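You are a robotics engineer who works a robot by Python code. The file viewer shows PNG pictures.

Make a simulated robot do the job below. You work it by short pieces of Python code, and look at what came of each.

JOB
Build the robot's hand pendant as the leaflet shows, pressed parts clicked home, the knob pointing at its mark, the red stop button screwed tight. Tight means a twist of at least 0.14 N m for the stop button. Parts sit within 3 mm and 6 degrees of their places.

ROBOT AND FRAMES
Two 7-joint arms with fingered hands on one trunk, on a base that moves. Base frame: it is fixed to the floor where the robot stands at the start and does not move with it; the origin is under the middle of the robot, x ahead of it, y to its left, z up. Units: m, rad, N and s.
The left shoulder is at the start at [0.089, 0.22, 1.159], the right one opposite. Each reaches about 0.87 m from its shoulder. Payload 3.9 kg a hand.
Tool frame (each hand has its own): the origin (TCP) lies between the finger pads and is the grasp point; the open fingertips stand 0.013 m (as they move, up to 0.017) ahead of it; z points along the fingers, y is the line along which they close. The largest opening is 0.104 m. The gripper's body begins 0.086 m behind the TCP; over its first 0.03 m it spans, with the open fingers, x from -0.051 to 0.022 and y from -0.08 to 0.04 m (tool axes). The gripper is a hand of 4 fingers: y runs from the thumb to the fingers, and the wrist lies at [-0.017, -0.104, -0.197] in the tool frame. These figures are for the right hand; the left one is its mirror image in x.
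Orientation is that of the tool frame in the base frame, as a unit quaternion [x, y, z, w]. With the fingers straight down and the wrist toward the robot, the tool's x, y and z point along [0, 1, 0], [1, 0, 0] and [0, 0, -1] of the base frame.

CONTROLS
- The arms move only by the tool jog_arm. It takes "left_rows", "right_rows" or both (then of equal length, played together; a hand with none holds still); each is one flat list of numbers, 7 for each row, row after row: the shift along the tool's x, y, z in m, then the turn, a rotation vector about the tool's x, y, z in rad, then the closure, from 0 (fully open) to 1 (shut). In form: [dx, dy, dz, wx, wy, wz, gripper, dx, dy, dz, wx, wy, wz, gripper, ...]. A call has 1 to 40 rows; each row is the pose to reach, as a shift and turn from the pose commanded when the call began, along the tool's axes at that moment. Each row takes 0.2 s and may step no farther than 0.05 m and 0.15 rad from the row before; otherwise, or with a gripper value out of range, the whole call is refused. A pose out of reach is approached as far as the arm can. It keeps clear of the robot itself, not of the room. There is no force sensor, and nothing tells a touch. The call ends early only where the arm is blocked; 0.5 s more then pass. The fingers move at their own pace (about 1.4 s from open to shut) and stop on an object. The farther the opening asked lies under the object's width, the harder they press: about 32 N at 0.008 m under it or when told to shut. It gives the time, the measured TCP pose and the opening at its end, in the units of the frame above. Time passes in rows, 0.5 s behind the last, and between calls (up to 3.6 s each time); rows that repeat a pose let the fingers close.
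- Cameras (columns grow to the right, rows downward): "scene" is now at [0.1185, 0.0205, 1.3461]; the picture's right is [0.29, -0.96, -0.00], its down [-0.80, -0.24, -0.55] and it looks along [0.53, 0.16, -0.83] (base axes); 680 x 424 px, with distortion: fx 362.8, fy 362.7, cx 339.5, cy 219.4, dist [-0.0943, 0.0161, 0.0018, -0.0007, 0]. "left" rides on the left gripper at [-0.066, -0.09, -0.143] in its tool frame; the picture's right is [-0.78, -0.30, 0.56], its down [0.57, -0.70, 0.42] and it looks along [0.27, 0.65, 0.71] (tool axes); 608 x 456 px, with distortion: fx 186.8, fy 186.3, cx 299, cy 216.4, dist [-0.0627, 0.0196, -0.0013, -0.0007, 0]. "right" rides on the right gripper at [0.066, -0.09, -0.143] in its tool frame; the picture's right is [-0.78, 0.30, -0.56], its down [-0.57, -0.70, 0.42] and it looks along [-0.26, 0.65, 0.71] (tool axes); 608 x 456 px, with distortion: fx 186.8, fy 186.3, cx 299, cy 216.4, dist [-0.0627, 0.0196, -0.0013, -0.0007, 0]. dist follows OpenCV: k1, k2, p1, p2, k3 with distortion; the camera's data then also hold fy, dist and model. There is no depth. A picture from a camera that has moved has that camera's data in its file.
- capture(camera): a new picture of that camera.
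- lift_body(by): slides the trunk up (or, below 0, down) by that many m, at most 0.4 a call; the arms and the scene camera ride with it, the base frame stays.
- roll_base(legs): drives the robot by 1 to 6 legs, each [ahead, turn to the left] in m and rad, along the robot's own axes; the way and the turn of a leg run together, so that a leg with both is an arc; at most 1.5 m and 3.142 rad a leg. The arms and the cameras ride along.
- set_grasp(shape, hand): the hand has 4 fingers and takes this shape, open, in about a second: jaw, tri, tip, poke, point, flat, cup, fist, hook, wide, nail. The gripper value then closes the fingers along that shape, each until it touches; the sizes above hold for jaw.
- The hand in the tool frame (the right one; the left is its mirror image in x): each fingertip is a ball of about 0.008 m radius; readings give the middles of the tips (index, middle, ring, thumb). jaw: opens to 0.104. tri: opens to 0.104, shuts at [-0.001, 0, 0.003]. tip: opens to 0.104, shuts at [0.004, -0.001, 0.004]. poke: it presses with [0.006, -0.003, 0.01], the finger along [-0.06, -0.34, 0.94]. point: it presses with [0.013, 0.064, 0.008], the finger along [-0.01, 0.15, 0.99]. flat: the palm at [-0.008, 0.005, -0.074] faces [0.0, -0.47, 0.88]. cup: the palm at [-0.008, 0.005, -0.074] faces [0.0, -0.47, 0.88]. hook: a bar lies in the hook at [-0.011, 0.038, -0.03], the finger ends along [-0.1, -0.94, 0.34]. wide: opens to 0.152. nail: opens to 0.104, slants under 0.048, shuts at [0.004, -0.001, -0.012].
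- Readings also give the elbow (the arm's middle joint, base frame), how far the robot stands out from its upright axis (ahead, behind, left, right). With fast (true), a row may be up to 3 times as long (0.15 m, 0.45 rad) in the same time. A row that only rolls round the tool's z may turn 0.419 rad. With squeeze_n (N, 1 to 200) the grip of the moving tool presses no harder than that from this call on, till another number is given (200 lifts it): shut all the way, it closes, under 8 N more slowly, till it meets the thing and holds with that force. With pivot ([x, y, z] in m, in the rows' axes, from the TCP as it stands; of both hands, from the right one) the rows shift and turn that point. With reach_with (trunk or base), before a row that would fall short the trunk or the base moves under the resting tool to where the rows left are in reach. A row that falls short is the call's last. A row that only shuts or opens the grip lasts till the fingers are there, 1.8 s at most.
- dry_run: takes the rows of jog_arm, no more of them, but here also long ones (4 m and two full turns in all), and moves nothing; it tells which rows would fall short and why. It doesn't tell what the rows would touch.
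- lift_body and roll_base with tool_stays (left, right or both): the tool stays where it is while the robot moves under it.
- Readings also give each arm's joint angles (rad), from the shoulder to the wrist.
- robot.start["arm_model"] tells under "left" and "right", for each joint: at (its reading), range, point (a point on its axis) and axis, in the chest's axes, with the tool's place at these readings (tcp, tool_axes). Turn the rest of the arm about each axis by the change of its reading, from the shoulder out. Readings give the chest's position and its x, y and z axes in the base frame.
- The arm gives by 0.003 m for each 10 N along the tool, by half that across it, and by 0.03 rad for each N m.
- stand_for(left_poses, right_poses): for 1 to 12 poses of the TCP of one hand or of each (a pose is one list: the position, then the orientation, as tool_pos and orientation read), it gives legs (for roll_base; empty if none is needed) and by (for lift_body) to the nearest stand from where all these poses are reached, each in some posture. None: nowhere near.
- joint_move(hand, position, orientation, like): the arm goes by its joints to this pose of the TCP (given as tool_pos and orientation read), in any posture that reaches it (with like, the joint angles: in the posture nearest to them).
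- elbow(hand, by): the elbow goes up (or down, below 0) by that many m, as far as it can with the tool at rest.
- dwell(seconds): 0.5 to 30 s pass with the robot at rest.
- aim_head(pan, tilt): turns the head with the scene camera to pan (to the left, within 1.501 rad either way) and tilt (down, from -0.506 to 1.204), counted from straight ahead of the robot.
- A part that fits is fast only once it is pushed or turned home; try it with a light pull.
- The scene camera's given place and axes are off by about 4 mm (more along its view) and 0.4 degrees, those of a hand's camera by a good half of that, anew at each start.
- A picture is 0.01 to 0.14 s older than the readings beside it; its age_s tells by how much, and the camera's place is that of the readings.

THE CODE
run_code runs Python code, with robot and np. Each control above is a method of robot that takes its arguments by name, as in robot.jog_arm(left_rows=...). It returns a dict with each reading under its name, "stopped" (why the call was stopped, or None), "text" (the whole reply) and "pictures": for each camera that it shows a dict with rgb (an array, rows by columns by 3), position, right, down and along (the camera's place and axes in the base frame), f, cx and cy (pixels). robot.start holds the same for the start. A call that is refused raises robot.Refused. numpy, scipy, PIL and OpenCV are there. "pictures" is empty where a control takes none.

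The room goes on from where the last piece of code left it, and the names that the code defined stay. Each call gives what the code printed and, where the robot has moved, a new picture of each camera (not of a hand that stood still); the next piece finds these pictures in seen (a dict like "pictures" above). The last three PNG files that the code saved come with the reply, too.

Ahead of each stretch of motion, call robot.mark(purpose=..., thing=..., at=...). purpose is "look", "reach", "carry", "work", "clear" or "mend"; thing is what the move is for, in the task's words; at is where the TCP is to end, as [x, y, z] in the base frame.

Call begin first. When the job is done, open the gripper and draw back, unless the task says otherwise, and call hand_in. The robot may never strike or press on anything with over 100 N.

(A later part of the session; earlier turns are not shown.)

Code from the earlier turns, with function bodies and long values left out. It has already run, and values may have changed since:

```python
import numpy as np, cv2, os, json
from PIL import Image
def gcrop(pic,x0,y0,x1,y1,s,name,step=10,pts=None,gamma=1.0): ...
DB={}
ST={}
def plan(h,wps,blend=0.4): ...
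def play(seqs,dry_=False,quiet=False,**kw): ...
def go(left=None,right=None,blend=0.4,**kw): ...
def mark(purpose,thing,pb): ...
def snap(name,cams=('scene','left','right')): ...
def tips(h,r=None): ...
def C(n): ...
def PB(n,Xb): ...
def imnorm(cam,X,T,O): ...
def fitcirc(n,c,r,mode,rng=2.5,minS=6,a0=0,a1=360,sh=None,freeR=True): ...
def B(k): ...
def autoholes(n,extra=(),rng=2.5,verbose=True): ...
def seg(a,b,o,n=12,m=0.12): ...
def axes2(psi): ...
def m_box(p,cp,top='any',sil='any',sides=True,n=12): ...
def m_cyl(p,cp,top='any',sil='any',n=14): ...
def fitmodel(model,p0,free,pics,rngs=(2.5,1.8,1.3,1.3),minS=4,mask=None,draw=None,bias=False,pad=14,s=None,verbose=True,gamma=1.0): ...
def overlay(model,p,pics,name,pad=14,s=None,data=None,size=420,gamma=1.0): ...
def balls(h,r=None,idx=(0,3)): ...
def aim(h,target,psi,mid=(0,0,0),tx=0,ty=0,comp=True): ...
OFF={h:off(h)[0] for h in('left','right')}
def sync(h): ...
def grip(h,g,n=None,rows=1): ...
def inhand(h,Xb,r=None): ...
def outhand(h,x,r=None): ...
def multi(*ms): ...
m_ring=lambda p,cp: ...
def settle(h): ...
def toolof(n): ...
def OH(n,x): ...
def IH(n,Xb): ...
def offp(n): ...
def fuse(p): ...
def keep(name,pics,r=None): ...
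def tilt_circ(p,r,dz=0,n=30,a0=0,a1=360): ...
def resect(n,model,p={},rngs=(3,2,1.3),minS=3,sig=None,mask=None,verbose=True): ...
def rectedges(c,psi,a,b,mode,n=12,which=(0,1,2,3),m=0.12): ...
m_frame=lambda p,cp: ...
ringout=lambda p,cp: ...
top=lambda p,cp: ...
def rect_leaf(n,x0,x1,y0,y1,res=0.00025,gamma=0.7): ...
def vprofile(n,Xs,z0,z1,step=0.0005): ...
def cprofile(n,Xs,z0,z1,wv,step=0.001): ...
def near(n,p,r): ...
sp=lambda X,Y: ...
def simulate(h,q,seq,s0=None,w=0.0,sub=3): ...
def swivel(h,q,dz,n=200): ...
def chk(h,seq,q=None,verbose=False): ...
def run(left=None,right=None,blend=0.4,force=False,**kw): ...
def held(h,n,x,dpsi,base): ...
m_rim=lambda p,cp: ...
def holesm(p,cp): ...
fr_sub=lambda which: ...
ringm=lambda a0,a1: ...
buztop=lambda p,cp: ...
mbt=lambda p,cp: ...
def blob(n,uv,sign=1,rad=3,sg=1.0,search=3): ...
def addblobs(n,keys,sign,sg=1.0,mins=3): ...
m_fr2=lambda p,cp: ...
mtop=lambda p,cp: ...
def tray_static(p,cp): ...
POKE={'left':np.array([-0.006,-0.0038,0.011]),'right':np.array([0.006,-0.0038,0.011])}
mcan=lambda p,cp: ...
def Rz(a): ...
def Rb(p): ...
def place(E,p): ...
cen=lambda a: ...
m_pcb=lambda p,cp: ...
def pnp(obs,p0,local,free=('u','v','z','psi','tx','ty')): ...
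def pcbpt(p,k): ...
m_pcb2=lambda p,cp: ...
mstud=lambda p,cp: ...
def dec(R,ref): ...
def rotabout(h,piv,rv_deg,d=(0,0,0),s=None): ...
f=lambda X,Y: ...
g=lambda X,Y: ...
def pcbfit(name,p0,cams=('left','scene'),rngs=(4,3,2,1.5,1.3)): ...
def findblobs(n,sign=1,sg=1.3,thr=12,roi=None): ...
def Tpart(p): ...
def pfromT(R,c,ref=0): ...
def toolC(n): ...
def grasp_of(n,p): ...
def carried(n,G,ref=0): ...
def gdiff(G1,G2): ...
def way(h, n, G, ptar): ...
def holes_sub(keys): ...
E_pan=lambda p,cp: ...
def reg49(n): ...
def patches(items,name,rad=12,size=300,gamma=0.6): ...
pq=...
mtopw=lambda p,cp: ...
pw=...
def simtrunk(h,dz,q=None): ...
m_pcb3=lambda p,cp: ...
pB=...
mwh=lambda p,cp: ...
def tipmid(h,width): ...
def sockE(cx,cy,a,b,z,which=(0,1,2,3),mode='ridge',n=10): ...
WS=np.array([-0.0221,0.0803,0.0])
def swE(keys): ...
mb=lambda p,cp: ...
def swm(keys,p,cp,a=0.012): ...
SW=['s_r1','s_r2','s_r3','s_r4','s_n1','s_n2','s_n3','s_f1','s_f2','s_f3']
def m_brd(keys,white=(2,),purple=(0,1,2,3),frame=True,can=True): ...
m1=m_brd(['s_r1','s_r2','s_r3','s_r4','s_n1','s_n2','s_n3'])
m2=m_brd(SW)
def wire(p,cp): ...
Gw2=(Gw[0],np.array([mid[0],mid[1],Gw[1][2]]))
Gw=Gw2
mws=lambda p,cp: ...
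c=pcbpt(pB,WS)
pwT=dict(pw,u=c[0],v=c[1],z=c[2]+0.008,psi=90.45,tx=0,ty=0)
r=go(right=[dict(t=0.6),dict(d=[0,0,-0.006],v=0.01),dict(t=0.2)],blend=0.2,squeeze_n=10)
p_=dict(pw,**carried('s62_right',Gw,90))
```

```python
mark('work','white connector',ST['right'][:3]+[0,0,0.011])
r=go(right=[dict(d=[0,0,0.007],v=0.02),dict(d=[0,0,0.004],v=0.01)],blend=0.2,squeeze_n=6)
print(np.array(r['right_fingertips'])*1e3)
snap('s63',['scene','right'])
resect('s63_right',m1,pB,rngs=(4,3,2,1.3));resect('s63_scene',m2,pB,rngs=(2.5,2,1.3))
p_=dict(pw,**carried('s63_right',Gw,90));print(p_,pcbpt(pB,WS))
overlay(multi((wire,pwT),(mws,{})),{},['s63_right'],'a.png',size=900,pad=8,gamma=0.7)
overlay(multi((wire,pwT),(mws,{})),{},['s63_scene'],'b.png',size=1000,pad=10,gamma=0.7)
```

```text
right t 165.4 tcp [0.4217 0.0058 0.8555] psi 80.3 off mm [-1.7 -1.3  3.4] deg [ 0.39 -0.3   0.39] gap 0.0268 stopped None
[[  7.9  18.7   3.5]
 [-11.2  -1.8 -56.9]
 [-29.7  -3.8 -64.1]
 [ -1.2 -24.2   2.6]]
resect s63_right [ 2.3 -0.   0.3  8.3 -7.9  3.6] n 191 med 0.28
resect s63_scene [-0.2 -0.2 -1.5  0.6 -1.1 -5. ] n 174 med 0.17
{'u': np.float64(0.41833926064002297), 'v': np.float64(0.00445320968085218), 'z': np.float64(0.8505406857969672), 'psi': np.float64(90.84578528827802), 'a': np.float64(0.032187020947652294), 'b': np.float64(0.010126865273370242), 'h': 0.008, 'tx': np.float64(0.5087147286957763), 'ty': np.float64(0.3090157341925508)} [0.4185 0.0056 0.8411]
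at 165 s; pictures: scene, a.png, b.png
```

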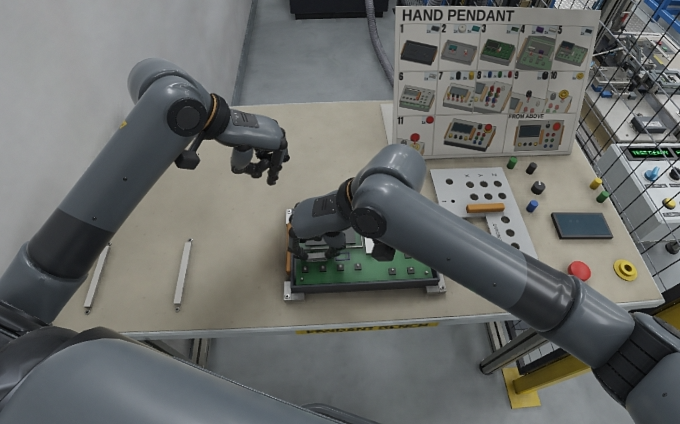

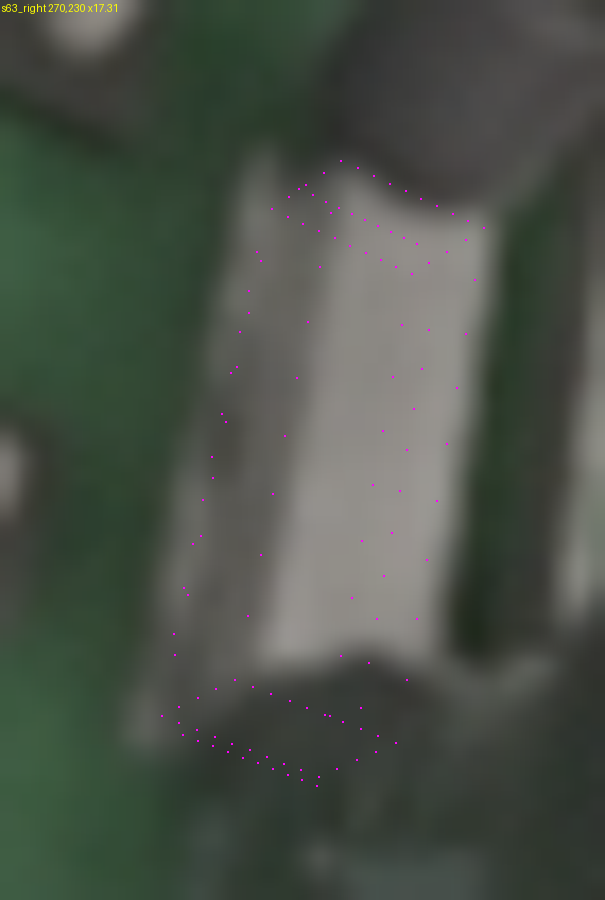

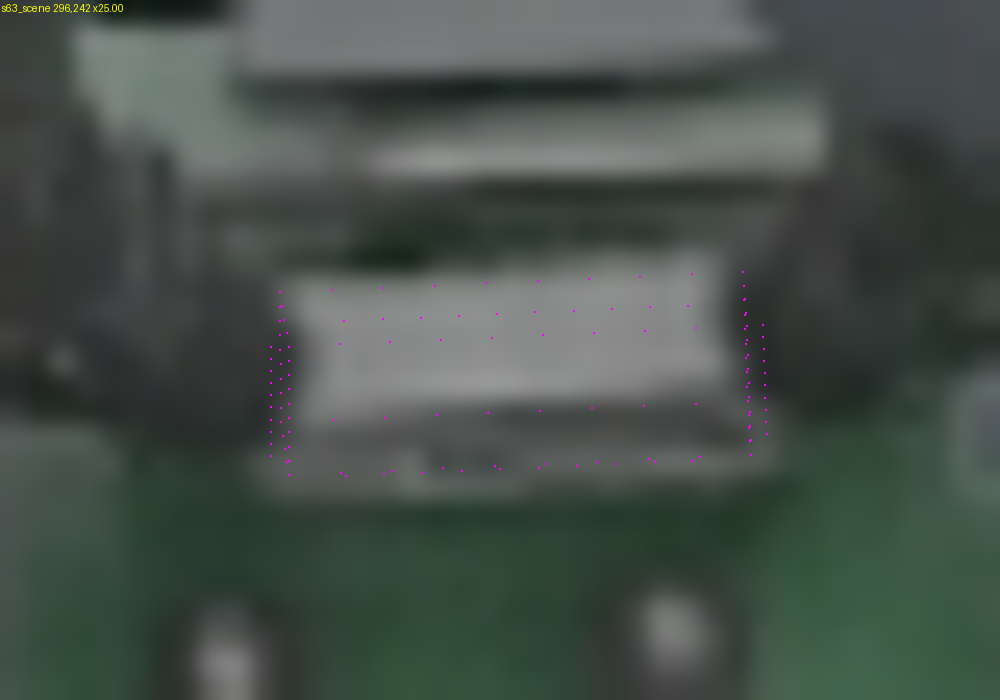

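```python
r=go(right=[dict(d=[0,0,0.004],v=0.01)],blend=0.2)
print(np.array(r['right_fingertips'])*1e3)
snap('s64',['scene','right'])
resect('s64_right',m1,pB,rngs=(4,3,2,1.3));resect('s64_scene',m2,pB,rngs=(2.5,2,1.3))
p_=dict(pw,**carried('s64_right',Gw,90));print(p_,pcbpt(pB,WS))
overlay(multi((wire,pwT),(mws,{})),{},['s64_right'],'a.png',size=900,pad=8,gamma=0.7)
overlay(multi((wire,pwT),(mws,{})),{},['s64_scene'],'b.png',size=1000,pad=10,gamma=0.7)
```

```text
right t 166.2 tcp [0.4236 0.0061 0.8605] psi 80.3 off mm [ 0.2 -1.1  4.4] deg [ 0.39 -0.3   0.39] gap 0.0269 stopped None
[[  7.9  18.7   3.5]
 [-11.2  -1.8 -56.9]
 [-29.7  -3.8 -64.1]
 [ -1.2 -24.2   2.6]]
resect s64_right [  0.6  -0.3   3.1  -4.2 -17.7  -3.2] n 200 med 0.35
resect s64_scene [ -0.3   0.2  -0.2  -0.6  -1.2 -14.6] n 198 med 0.23
{'u': np.float64(0.41854200766591404), 'v': np.float64(0.004576261111876954), 'z': np.float64(0.8509022639382433), 'psi': np.float64(91.01039193118686), 'a': np.float64(0.032187020947652294), 'b': np.float64(0.010126865273370242), 'h': 0.008, 'tx': np.float64(-0.3859952871027916), 'ty': np.float64(0.38232461116425137)} [0.4185 0.0056 0.8411]
at 166 s; pictures: scene, right, a.png, b.png
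```

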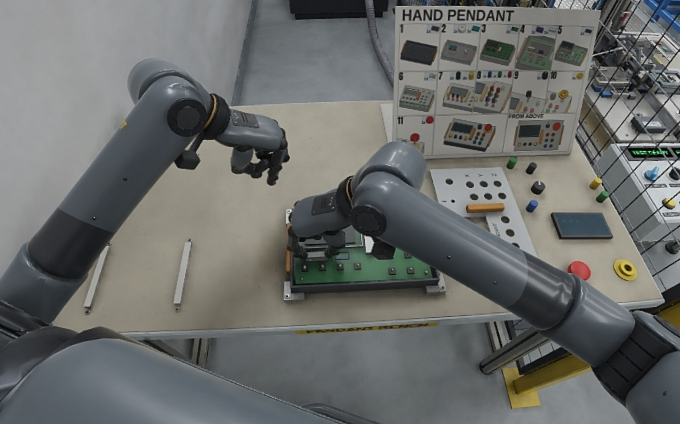

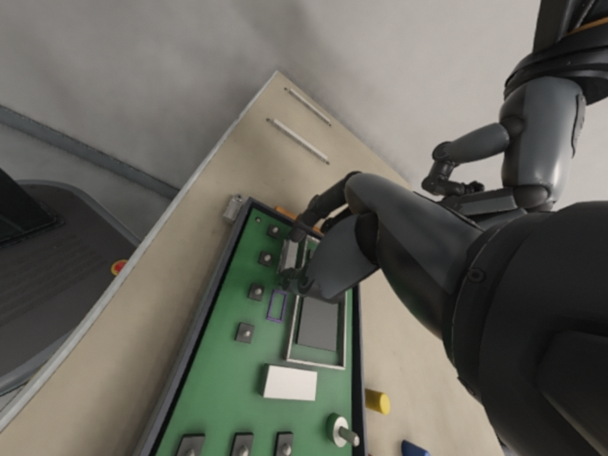

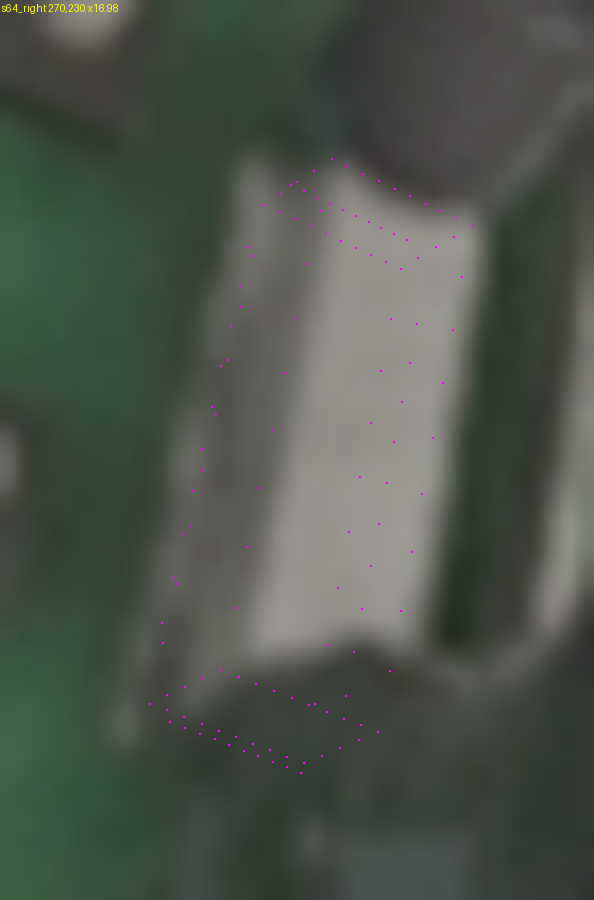

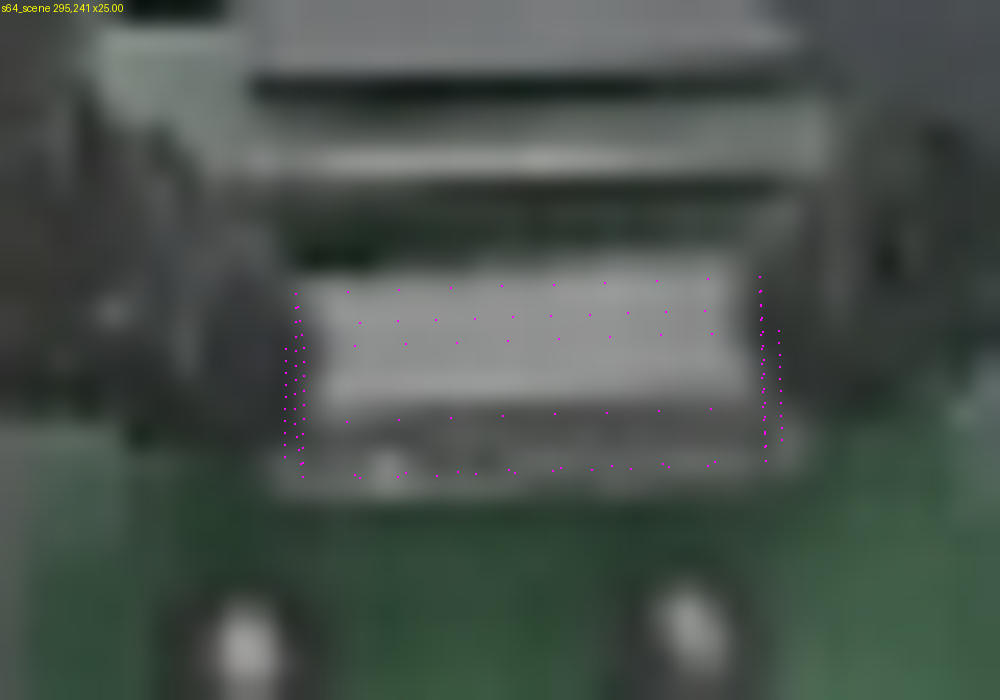

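```python
def two(n1,n2,x0,y0,x1,y1,s,name,gamma=0.7,vert=True):
    ims=[]
    for n in(n1,n2):
        gcrop(DB[n],x0,y0,x1,y1,s,'t.png',gamma=gamma);ims.append(np.array(Image.open('t.png').convert('RGB')))
    Image.fromarray(np.vstack(ims) if vert else np.hstack(ims)).save(name)
two('s62_scene','s64_scene',275,235,455,305,7,'a.png')
import cv2
def flow(n1,n2,pts,r=6):
    a=cv2.cvtColor(DB[n1]['rgb'],cv2.COLOR_RGB2GRAY);b=cv2.cvtColor(DB[n2]['rgb'],cv2.COLOR_RGB2GRAY)
    p=np.array(pts,np.float32).reshape(-1,1,2);q,st,_=cv2.calcOpticalFlowPyrLK(a,b,p,None,winSize=(2*r+1,2*r+1),maxLevel=0,criteria=(3,50,0.001))
    return (q-p).reshape(-1,2)
pts={'r4':(305,268),'r3':(323,267),'r2':(340,266),'r1':(357,265),'n3':(392,270),'f3':(411,269),'pin_nl':(302,279),'tray_nl':(291,289),'jig_nl':(286,296),'jig_nr':(442,288),'tray_nr':(436,281),'handleL':(288,270),'rail':(178,308)}
for a,b in(('s61','s62'),('s62','s63'),('s62','s64')):
    f=flow(a+'_scene',b+'_scene',list(pts.values()),4);print(a,b,{k:tuple(np.round(x.astype(float),2)) for k,x in zip(pts,f)})
```

```text
s61 s62 {'r4': (np.float64(-0.14), np.float64(-0.47)), 'r3': (np.float64(-0.27), np.float64(-0.18)), 'r2': (np.float64(-0.14), np.float64(-0.75)), 'r1': (np.float64(-0.35), np.float64(-0.71)), 'n3': (np.float64(-0.3), np.float64(-0.48)), 'f3': (np.float64(-0.33), np.float64(-0.53)), 'pin_nl': (np.float64(0.72), np.float64(0.48)), 'tray_nl': (np.float64(-0.01), np.float64(-0.26)), 'jig_nl': (np.float64(-0.05), np.float64(-0.38)), 'jig_nr': (np.float64(-0.36), np.float64(-0.23)), 'tray_nr': (np.float64(-0.41), np.float64(-0.45)), 'handleL': (np.float64(-0.17), np.float64(-0.28)), 'rail': (np.float64(0.26), np.float64(-0.27))}
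s62 s63 {'r4': (np.float64(-0.04), np.float64(0.32)), 'r3': (np.float64(0.19), np.float64(0.39)), 'r2': (np.float64(0.14), np.float64(0.63)), 'r1': (np.float64(0.47), np.float64(0.59)), 'n3': (np.float64(0.48), np.float64(0.54)), 'f3': (np.float64(0.58), np.float64(0.68)), 'pin_nl': (np.float64(-1.32), np.float64(0.39)), 'tray_nl': (np.float64(0.18), np.float64(0.63)), 'jig_nl': (np.float64(0.22), np.float64(0.5)), 'jig_nr': (np.float64(0.59), np.float64(0.44)), 'tray_nr': (np.float64(0.58), np.float64(0.73)), 'handleL': (np.float64(0.23), np.float64(0.81)), 'rail': (np.float64(-0.16), np.float64(0.44))}
s62 s64 {'r4': (np.float64(-0.34), np.float64(-1.22)), 'r3': (np.float64(-0.15), np.float64(-0.68)), 'r2': (np.float64(-0.06), np.float64(-0.14)), 'r1': (np.float64(0.21), np.float64(0.06)), 'n3': (np.float64(0.4), np.float64(0.37)), 'f3': (np.float64(0.47), np.float64(0.66)), 'pin_nl': (np.float64(-6.42), np.float64(1.53)), 'tray_nl': (np.float64(-0.05), np.float64(0.65)), 'jig_nl': (np.float64(0.17), np.float64(0.45)), 'jig_nr': (np.float64(0.56), np.float64(0.26)), 'tray_nr': (np.float64(0.41), np.float64(0.69)), 'handleL': (np.float64(0.01), np.float64(0.89)), 'rail': (np.float64(-0.18), np.float64(0.42))}
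at 166 s; pictures: t.png, a.png
```

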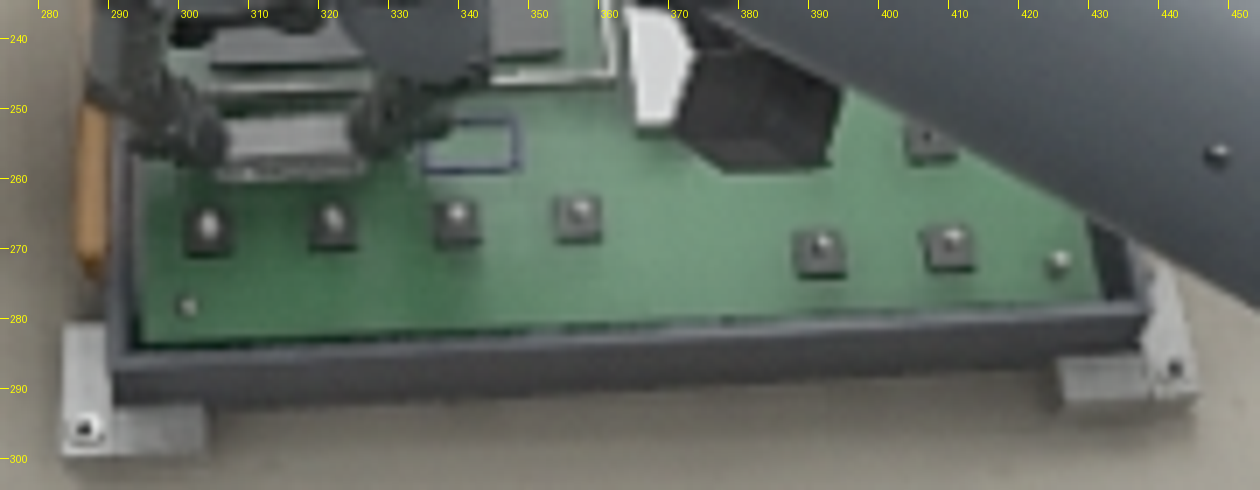

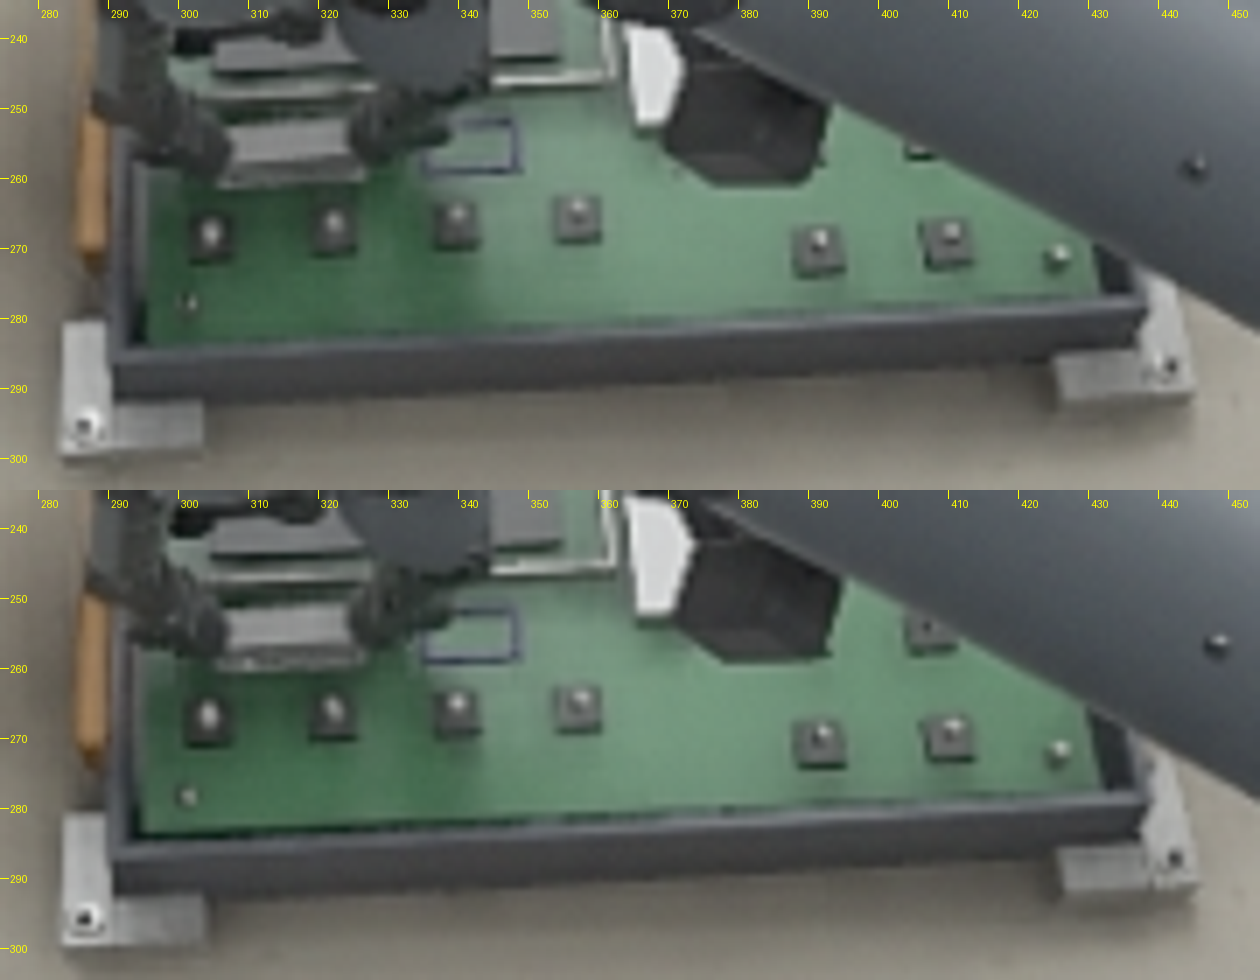

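```python
mark('work','white connector',ST['right'][:3]+[0,0,-0.0095])
r=go(right=[dict(d=[0,0,-0.0095],v=0.015)],blend=0.2)
snap('s65',['scene','right'])
f=flow('s62_scene','s65_scene',list(pts.values()),4);print({k:tuple(float(y) for y in np.round(x.astype(float),2)) for k,x in zip(pts,f)})
mark('clear','white connector',ST['right'][:3]+[0,0,0.03])
r=grip('right',1-0.038/0.104)
```

```text
right t 167.3 tcp [0.4231 0.0072 0.8528] psi 80.3 off mm [-0.3  0.1  6.2] deg [ 0.39 -0.3   0.39] gap 0.027 stopped None
{'r4': (-0.2, 0.11), 'r3': (-0.43, 0.58), 'r2': (-0.27, 0.64), 'r1': (-0.15, 0.77), 'n3': (-0.11, 0.66), 'f3': (-0.12, 0.78), 'pin_nl': (-0.4, 0.05), 'tray_nl': (-0.14, 0.47), 'jig_nl': (0.1, 0.32), 'jig_nr': (0.37, 0.26), 'tray_nr': (0.16, 0.52), 'handleL': (-0.06, 0.58), 'rail': (-0.11, 0.32)}
right t 168.8 tcp [0.4228 0.0087 0.8537] psi 80.3 off mm [-0.6  1.6  7.1] deg [ 0.39 -0.3   0.39] gap 0.0366 stopped None
[[  9.7  23.9   3.6]
 [-11.2  -1.8 -56.9]
 [-29.7  -3.8 -64.1]
 [ -1.2 -29.6   3.4]]
at 169 s; pictures: scene, right
```

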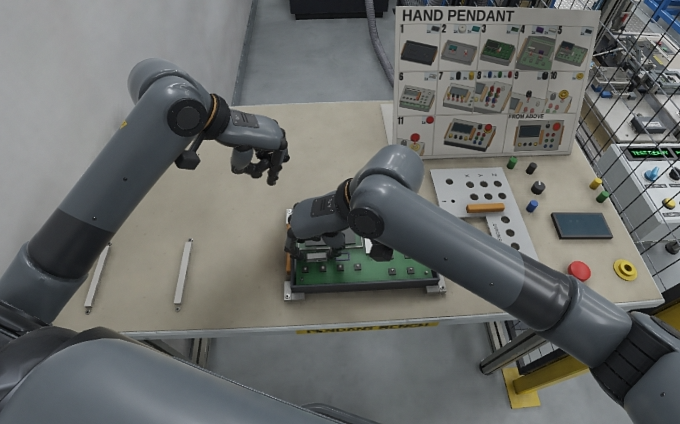

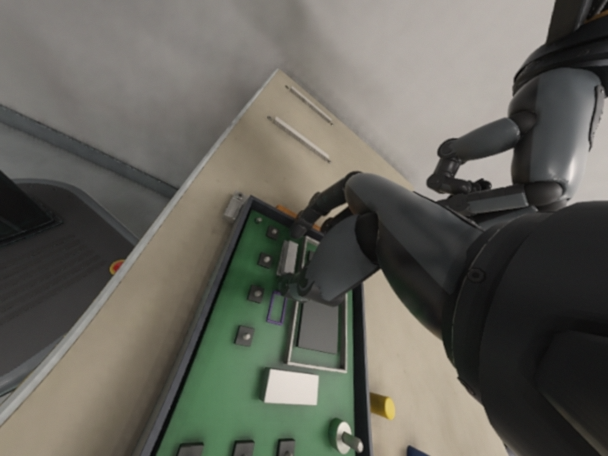

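```python
for k in['p_c1','p_c2','p_c3','p_c4','red2','black2']:print(k,B(k))
mid,sk=tipmid('right',0.020);print(mid,sk)
psi=pq['psi']-sk
for ps,tx in((psi,-1.5),(psi+180,-1.5)):
    tgt=aim('right',[pq['u'],pq['v'],0.8303],ps,mid,tx);print(ps,tgt)
    wps=[dict(d=[0,0,0.035],v=0.1),dict(p=[tgt[0]+0.01,tgt[1]+0.03,0.89],psi=ps,tx=tx,g=1-0.028/0.104),dict(p=tgt+[0,0,0.015],v=0.1)]
    s=plan('right',wps);chk('right',s,verbose=True);print(len(s),play({'right':s},dry_=True)[:300])
print(POKE)
```

```text
p_c1 [ 0.6234 -0.2372  0.8279]
p_c2 [ 0.6245 -0.3971  0.8281]
p_c3 [ 0.3748 -0.3984  0.8281]
p_c4 [ 0.3735 -0.2396  0.828 ]
red2 [ 0.3348 -0.3413  0.8413]
black2 [ 0.3374 -0.3778  0.8412]
[ 0.0039 -0.0007  0.0036] 13.29857033049428
-4.18177684124095 [ 0.3377 -0.313   0.8309]
right {'wall': 0.429, 'fence': 0.214, 'elbow_bench': 0.107, 'j6': -1.257, 'lim': 0.064} end q [-0.12  0.9  -0.6   2.37  0.21 -1.1   0.7 ] elbow [-0.1  -0.43  1.02]
18 every row is in reach
right fingertips at the last pose, as now bent (base frame): [[0.449, -0.153, 0.845], [0.429, -0.181, 0.905], [0.432, -0.199, 0.912], [0.401, -0.178, 0.844]]
175.81822315875905 [ 0.3371 -0.3052  0.8309]
right {'wall': 0.429, 'fence': 0.15, 'elbow_bench': 0.107, 'j6': -2.007, 'lim': 0.0} end q [ 0.88  0.8  -1.09  1.8   1.65 -1.97 -2.25] elbow [ 0.14 -0.46  1.1 ]
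19 every row is in reach
right fingertips at the last pose, as now bent (base frame): [[0.405, -0.177, 0.845], [0.425, -0.15, 0.905], [0.421, -0.131, 0.912], [0.452, -0.152, 0.845]]
{'left': array([-0.006 , -0.0038,  0.011 ]), 'right': array([ 0.006 , -0.0038,  0.011 ])}
at 169 s; pictures: scene
```

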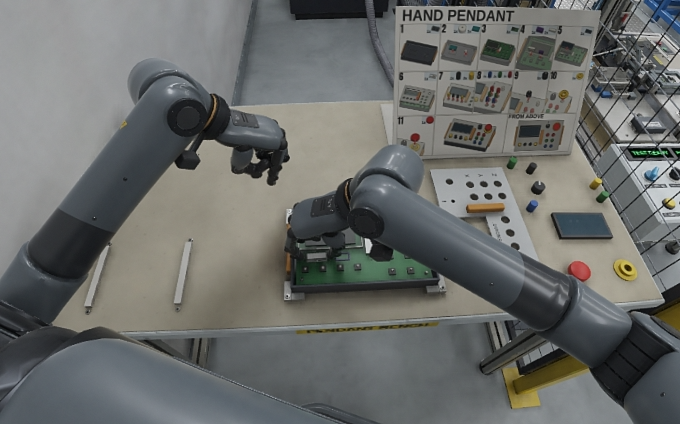

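```python
OFF['left']=np.array([-0.0003,0.0005,0.0046])
psi=pq['psi']-sk;tx=-1.5
tq=aim('right',[pq['u'],pq['v'],0.8303],psi,mid,tx)
wr=[dict(d=[0,0,0.035],v=0.1),dict(p=[tq[0]+0.01,tq[1]+0.03,0.89],psi=psi,tx=tx,g=1-0.029/0.104),dict(p=tq+[0,0,0.016],v=0.1)]
tl=aim('left',[0.4188,0.0056,0.849],-70,POKE['left']);print(tl)
wl=[dict(t=1.5),dict(p=tl+[0.005,0.005,0.04],v=0.15),dict(p=tl+[0,0,0.008],v=0.08)]
mark('reach','purple part',tq)
r=run(left=wl,right=wr)
snap('s66')
print(tips('right'),tips('left'))
X=np.array([pq['u'],pq['v'],pq['z']])
uv=PB('s66_right',X)[0].astype(int);gcrop(C('s66_right'),uv[0]-50,uv[1]-45,uv[0]+50,uv[1]+45,9,'a.png',gamma=0.7)
X=np.array([0.4185,0.0056,0.845])
uv=PB('s66_left',X)[0].astype(int);gcrop(C('s66_left'),uv[0]-50,uv[1]-45,uv[0]+50,uv[1]+45,9,'b.png',gamma=0.7)
uv=PB('s66_scene',X)[0].astype(int);gcrop(C('s66_scene'),uv[0]-40,uv[1]-35,uv[0]+40,uv[1]+35,11,'c.png',gamma=0.7)
```

```text
[0.426  0.0036 0.8554]
left t 172.8 tcp [0.4256 0.0035 0.8663] psi -70.3 off mm [-0.4 -0.   2.9] deg [ 0.23 -0.12 -0.29] gap 0.0 stopped None
right t 172.8 tcp [ 0.3389 -0.3144  0.85  ] psi -4.2 off mm [ 1.2 -1.4  3.1] deg [0.05 0.01 0.03] gap 0.0291 stopped None
[[ 0.3619 -0.307   0.8461]
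 [ 0.3323 -0.3251  0.8962]
 [ 0.3281 -0.3436  0.9035]
 [ 0.3156 -0.3125  0.847 ]] [[0.4192 0.0003 0.8633]
 [0.4346 0.0101 0.9124]
 [0.4513 0.0202 0.9208]
 [0.4191 0.0039 0.9063]]
at 173 s; pictures: scene, right, left, a.png, b.png, c.png
```

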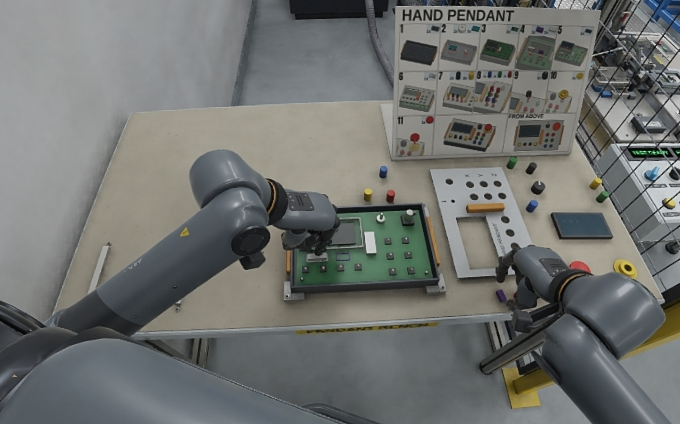

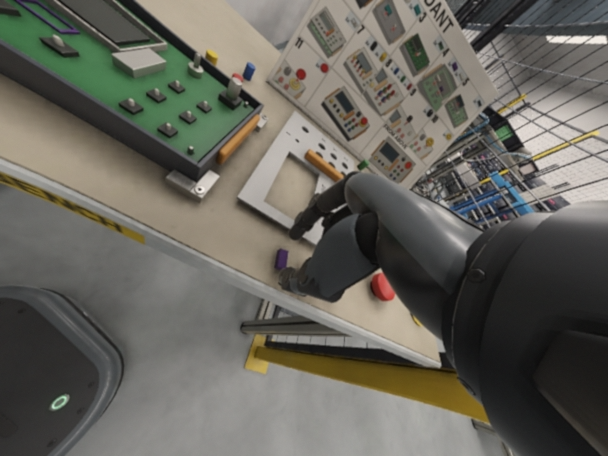

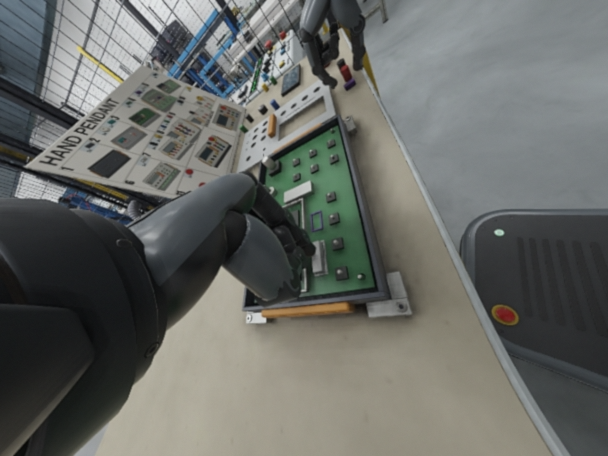

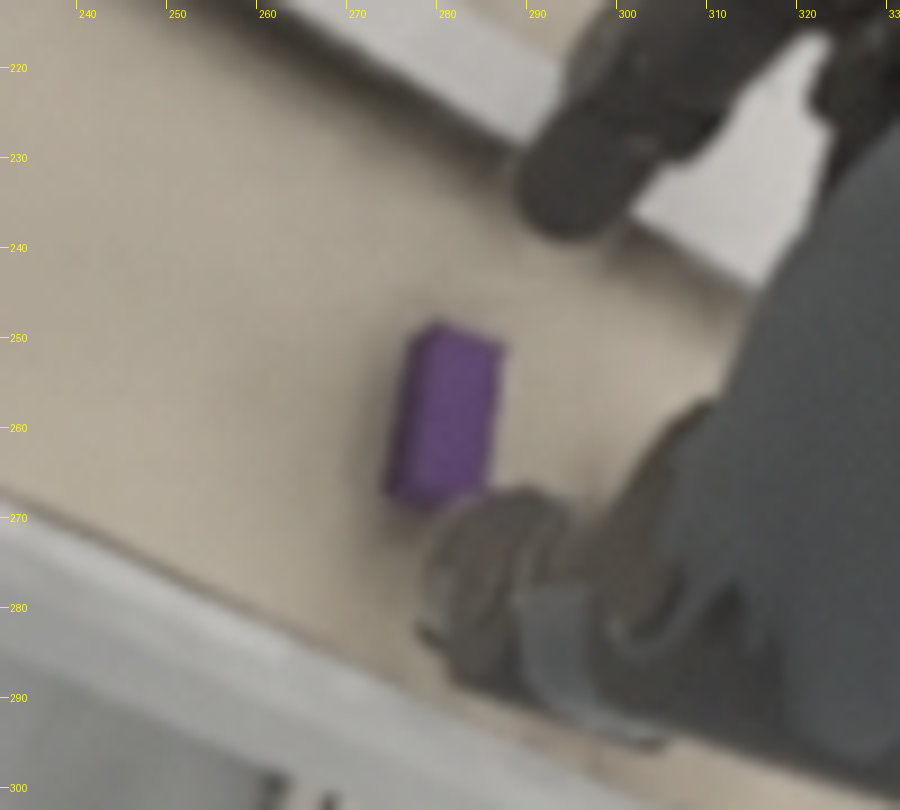

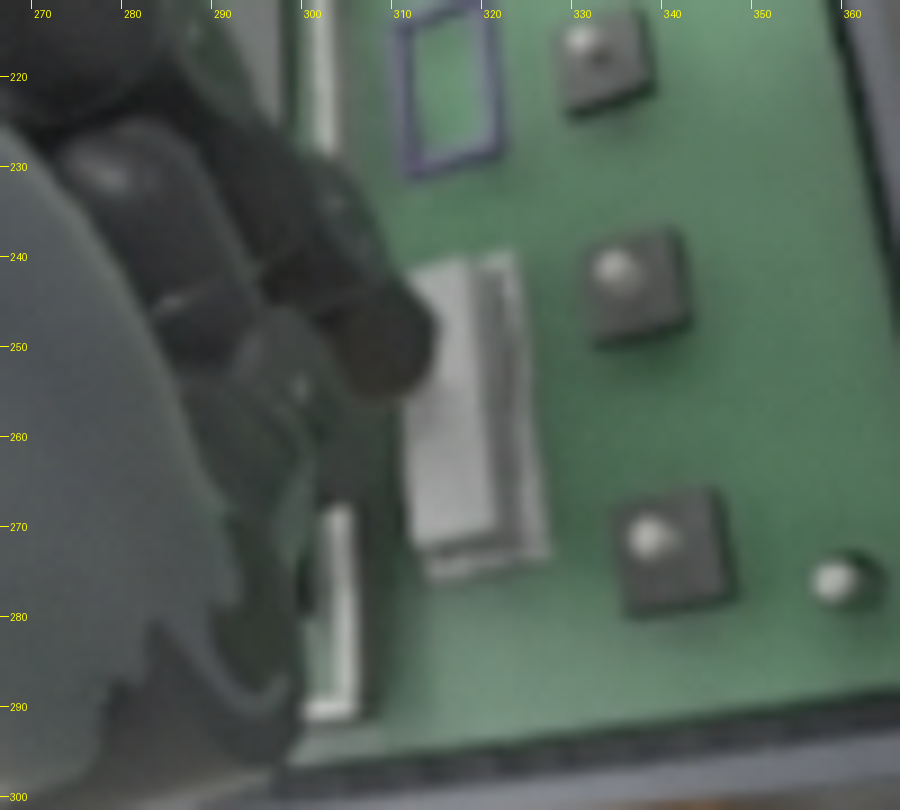

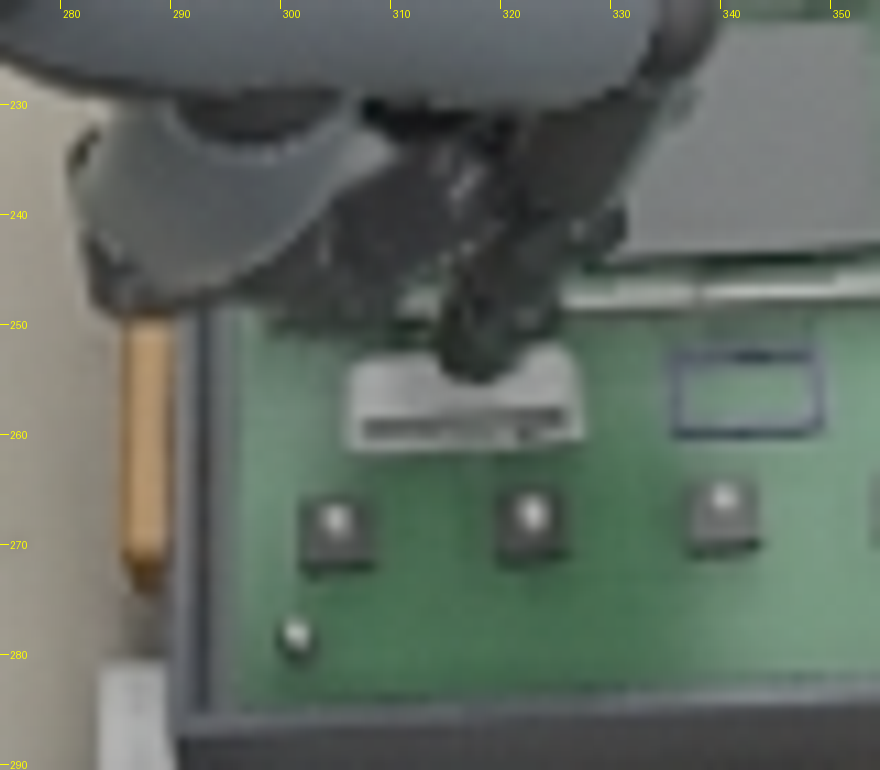

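```python
m3=m_brd(SW,frame=False)
resect('s66_left',m3,pB,rngs=(4,3,2,1.3));resect('s66_scene',m3,pB,rngs=(2.5,2,1.3))
def mwtop(p,cp):return rectedges([p['u'],p['v'],p['z']],p['psi'],p['a'],p['b'],'-',n=10,m=0.1)
def notfinger(n,uv,X):
    im=DB[n]['rgb'].mean(2);from scipy.ndimage import minimum_filter
    mf=minimum_filter(im,3);return mf[np.clip(uv[:,1].round().astype(int),0,im.shape[0]-1),np.clip(uv[:,0].round().astype(int),0,im.shape[1]-1)]>45
pwS=fitmodel(mwtop,dict(pwT,u=0.4190),['u','v','z','psi'],['s66_left','s66_scene'],rngs=(1.8,1.3,1.0),mask=notfinger)
overlay(multi((wire,pwS),(mws,{})),{},['s66_left','s66_scene'],'a.png',size=700,pad=8,gamma=0.7)
pq1=fitmodel(m_box,pq,['u','v','psi'],['s66_right'],rngs=(3,2,1.3));pq2=fitmodel(m_box,pq,['u','v','psi'],['s66_scene'],rngs=(2,1.3))
overlay(multi((wire,pq1),(balls('right'),{})),{},['s66_right','s66_scene'],'b.png',size=700,pad=8,gamma=0.7)
```

```text
resect s66_left [-1.3  0.1 -1.5  0.1  0.6  0.3] n 250 med 0.27
resect s66_scene [-0.3 -1.4 -2.6  0.3 -1.5 -1. ] n 219 med 0.18
{'u': 417.4, 'v': 6.1, 'z': 853.6, 'psi': 92.03, 'a': 32.2, 'b': 10.1, 'h': 8.0, 'tx': 0.0, 'ty': 0.0} med 0.22 n [26, 21]
{'u': 337.4, 'v': -309.8, 'z': 828.1, 'psi': 9.47, 'a': 19.9, 'b': 9.7, 'h': 8.0} med 0.16 n [69]
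{'u': 338.0, 'v': -309.8, 'z': 828.1, 'psi': 10.72, 'a': 19.9, 'b': 9.7, 'h': 8.0} med 0.06 n [48]
at 173 s; pictures: a.png, b.png
```

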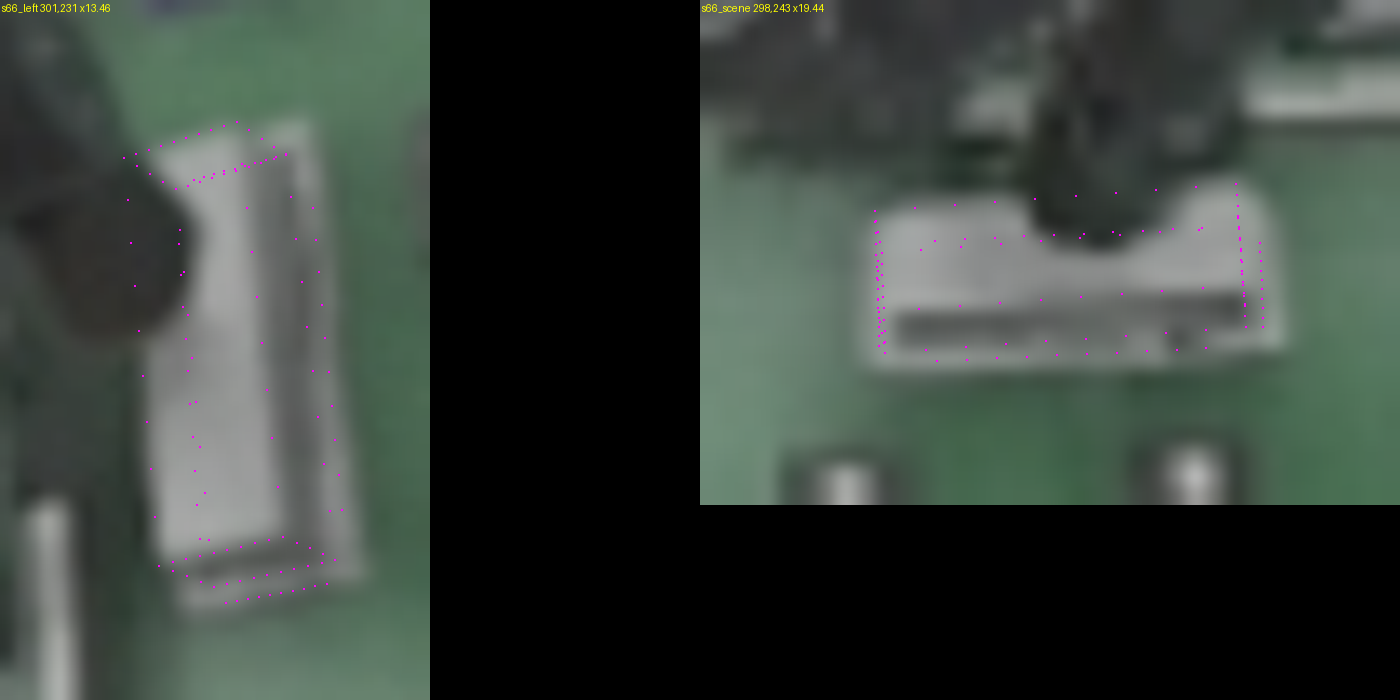

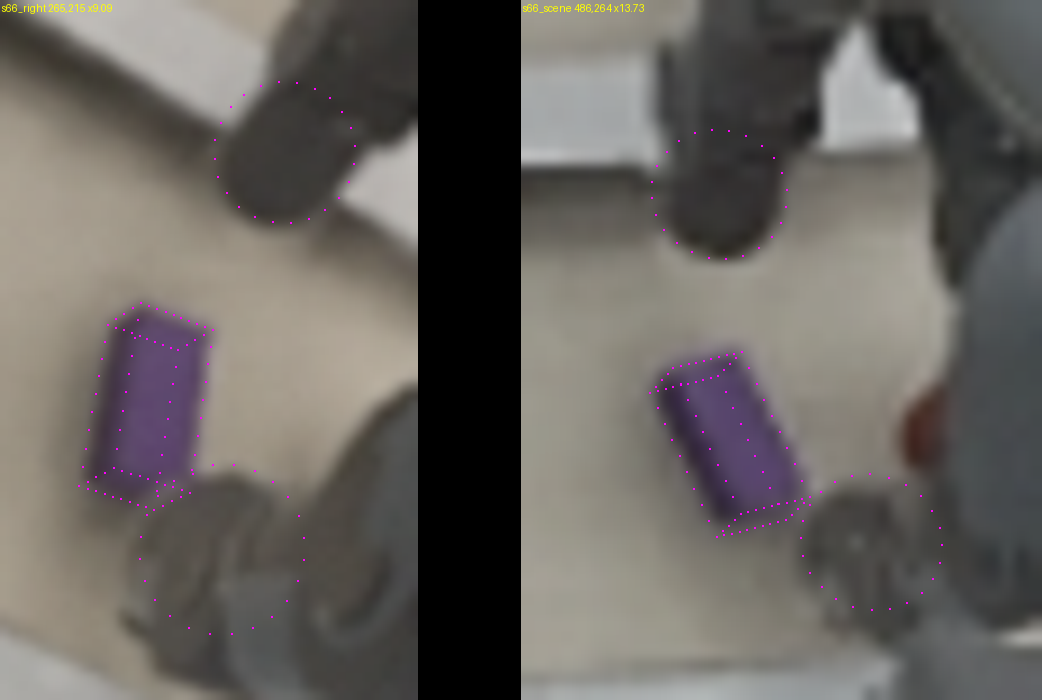

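```python
mark('work','white connector',ST['left'][:3]+[0,0,-0.017])
r=run(left=[dict(d=[-0.0003,0.002,-0.004],v=0.03),dict(d=[0,0,-0.014],v=0.015),dict(t=0.2)],right=[dict(d=[-0.0012,0,-0.0155],v=0.03)],blend=0.2)
snap('s67')
print(tips('right'),tips('left'))
resect('s67_left',m3,pB,rngs=(4,3,2,1.3));resect('s67_scene',m3,pB,rngs=(2.5,2,1.3))
overlay(multi((wire,pwT),(mws,{})),{},['s66_left','s67_left','s66_scene','s67_scene'],'a.png',size=480,pad=8,gamma=0.7)
pq1=fitmodel(m_box,pq1,['u','v','psi'],['s67_right'],rngs=(2,1.3))
overlay(multi((wire,pq1),(balls('right'),{})),{},['s67_right','s67_scene'],'b.png',size=700,pad=8,gamma=0.7)
```

```text
left t 175.4 tcp [0.4265 0.0017 0.8596] psi -70.3 off mm [ 0.8 -3.9 14.2] deg [-0.69 -0.45 -0.29] gap 0.0 stopped None
right t 175.4 tcp [ 0.3371 -0.3135  0.8347] psi -4.1 off mm [ 0.6 -0.5  3.3] deg [ 0.01 -0.15  0.12] gap 0.0291 stopped None
[[ 0.3602 -0.306   0.8309]
 [ 0.3304 -0.3241  0.8809]
 [ 0.3262 -0.3427  0.8882]
 [ 0.3138 -0.3117  0.8316]] [[0.4193 0.0021 0.8574]
 [0.4352 0.009  0.9057]
 [0.4519 0.0192 0.914 ]
 [0.4197 0.0027 0.8995]]
resect s67_left [-2.5  0.1 -1.9  0.2  0.9  0.3] n 252 med 0.30
resect s67_scene [-0.2 -1.1 -0.5  0.7 -0.5 -0.5] n 217 med 0.18
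{'u': 337.4, 'v': -310.1, 'z': 828.1, 'psi': 9.23, 'a': 19.9, 'b': 9.7, 'h': 8.0} med 0.10 n [61]
at 175 s; pictures: scene, right, left, a.png, b.png
```

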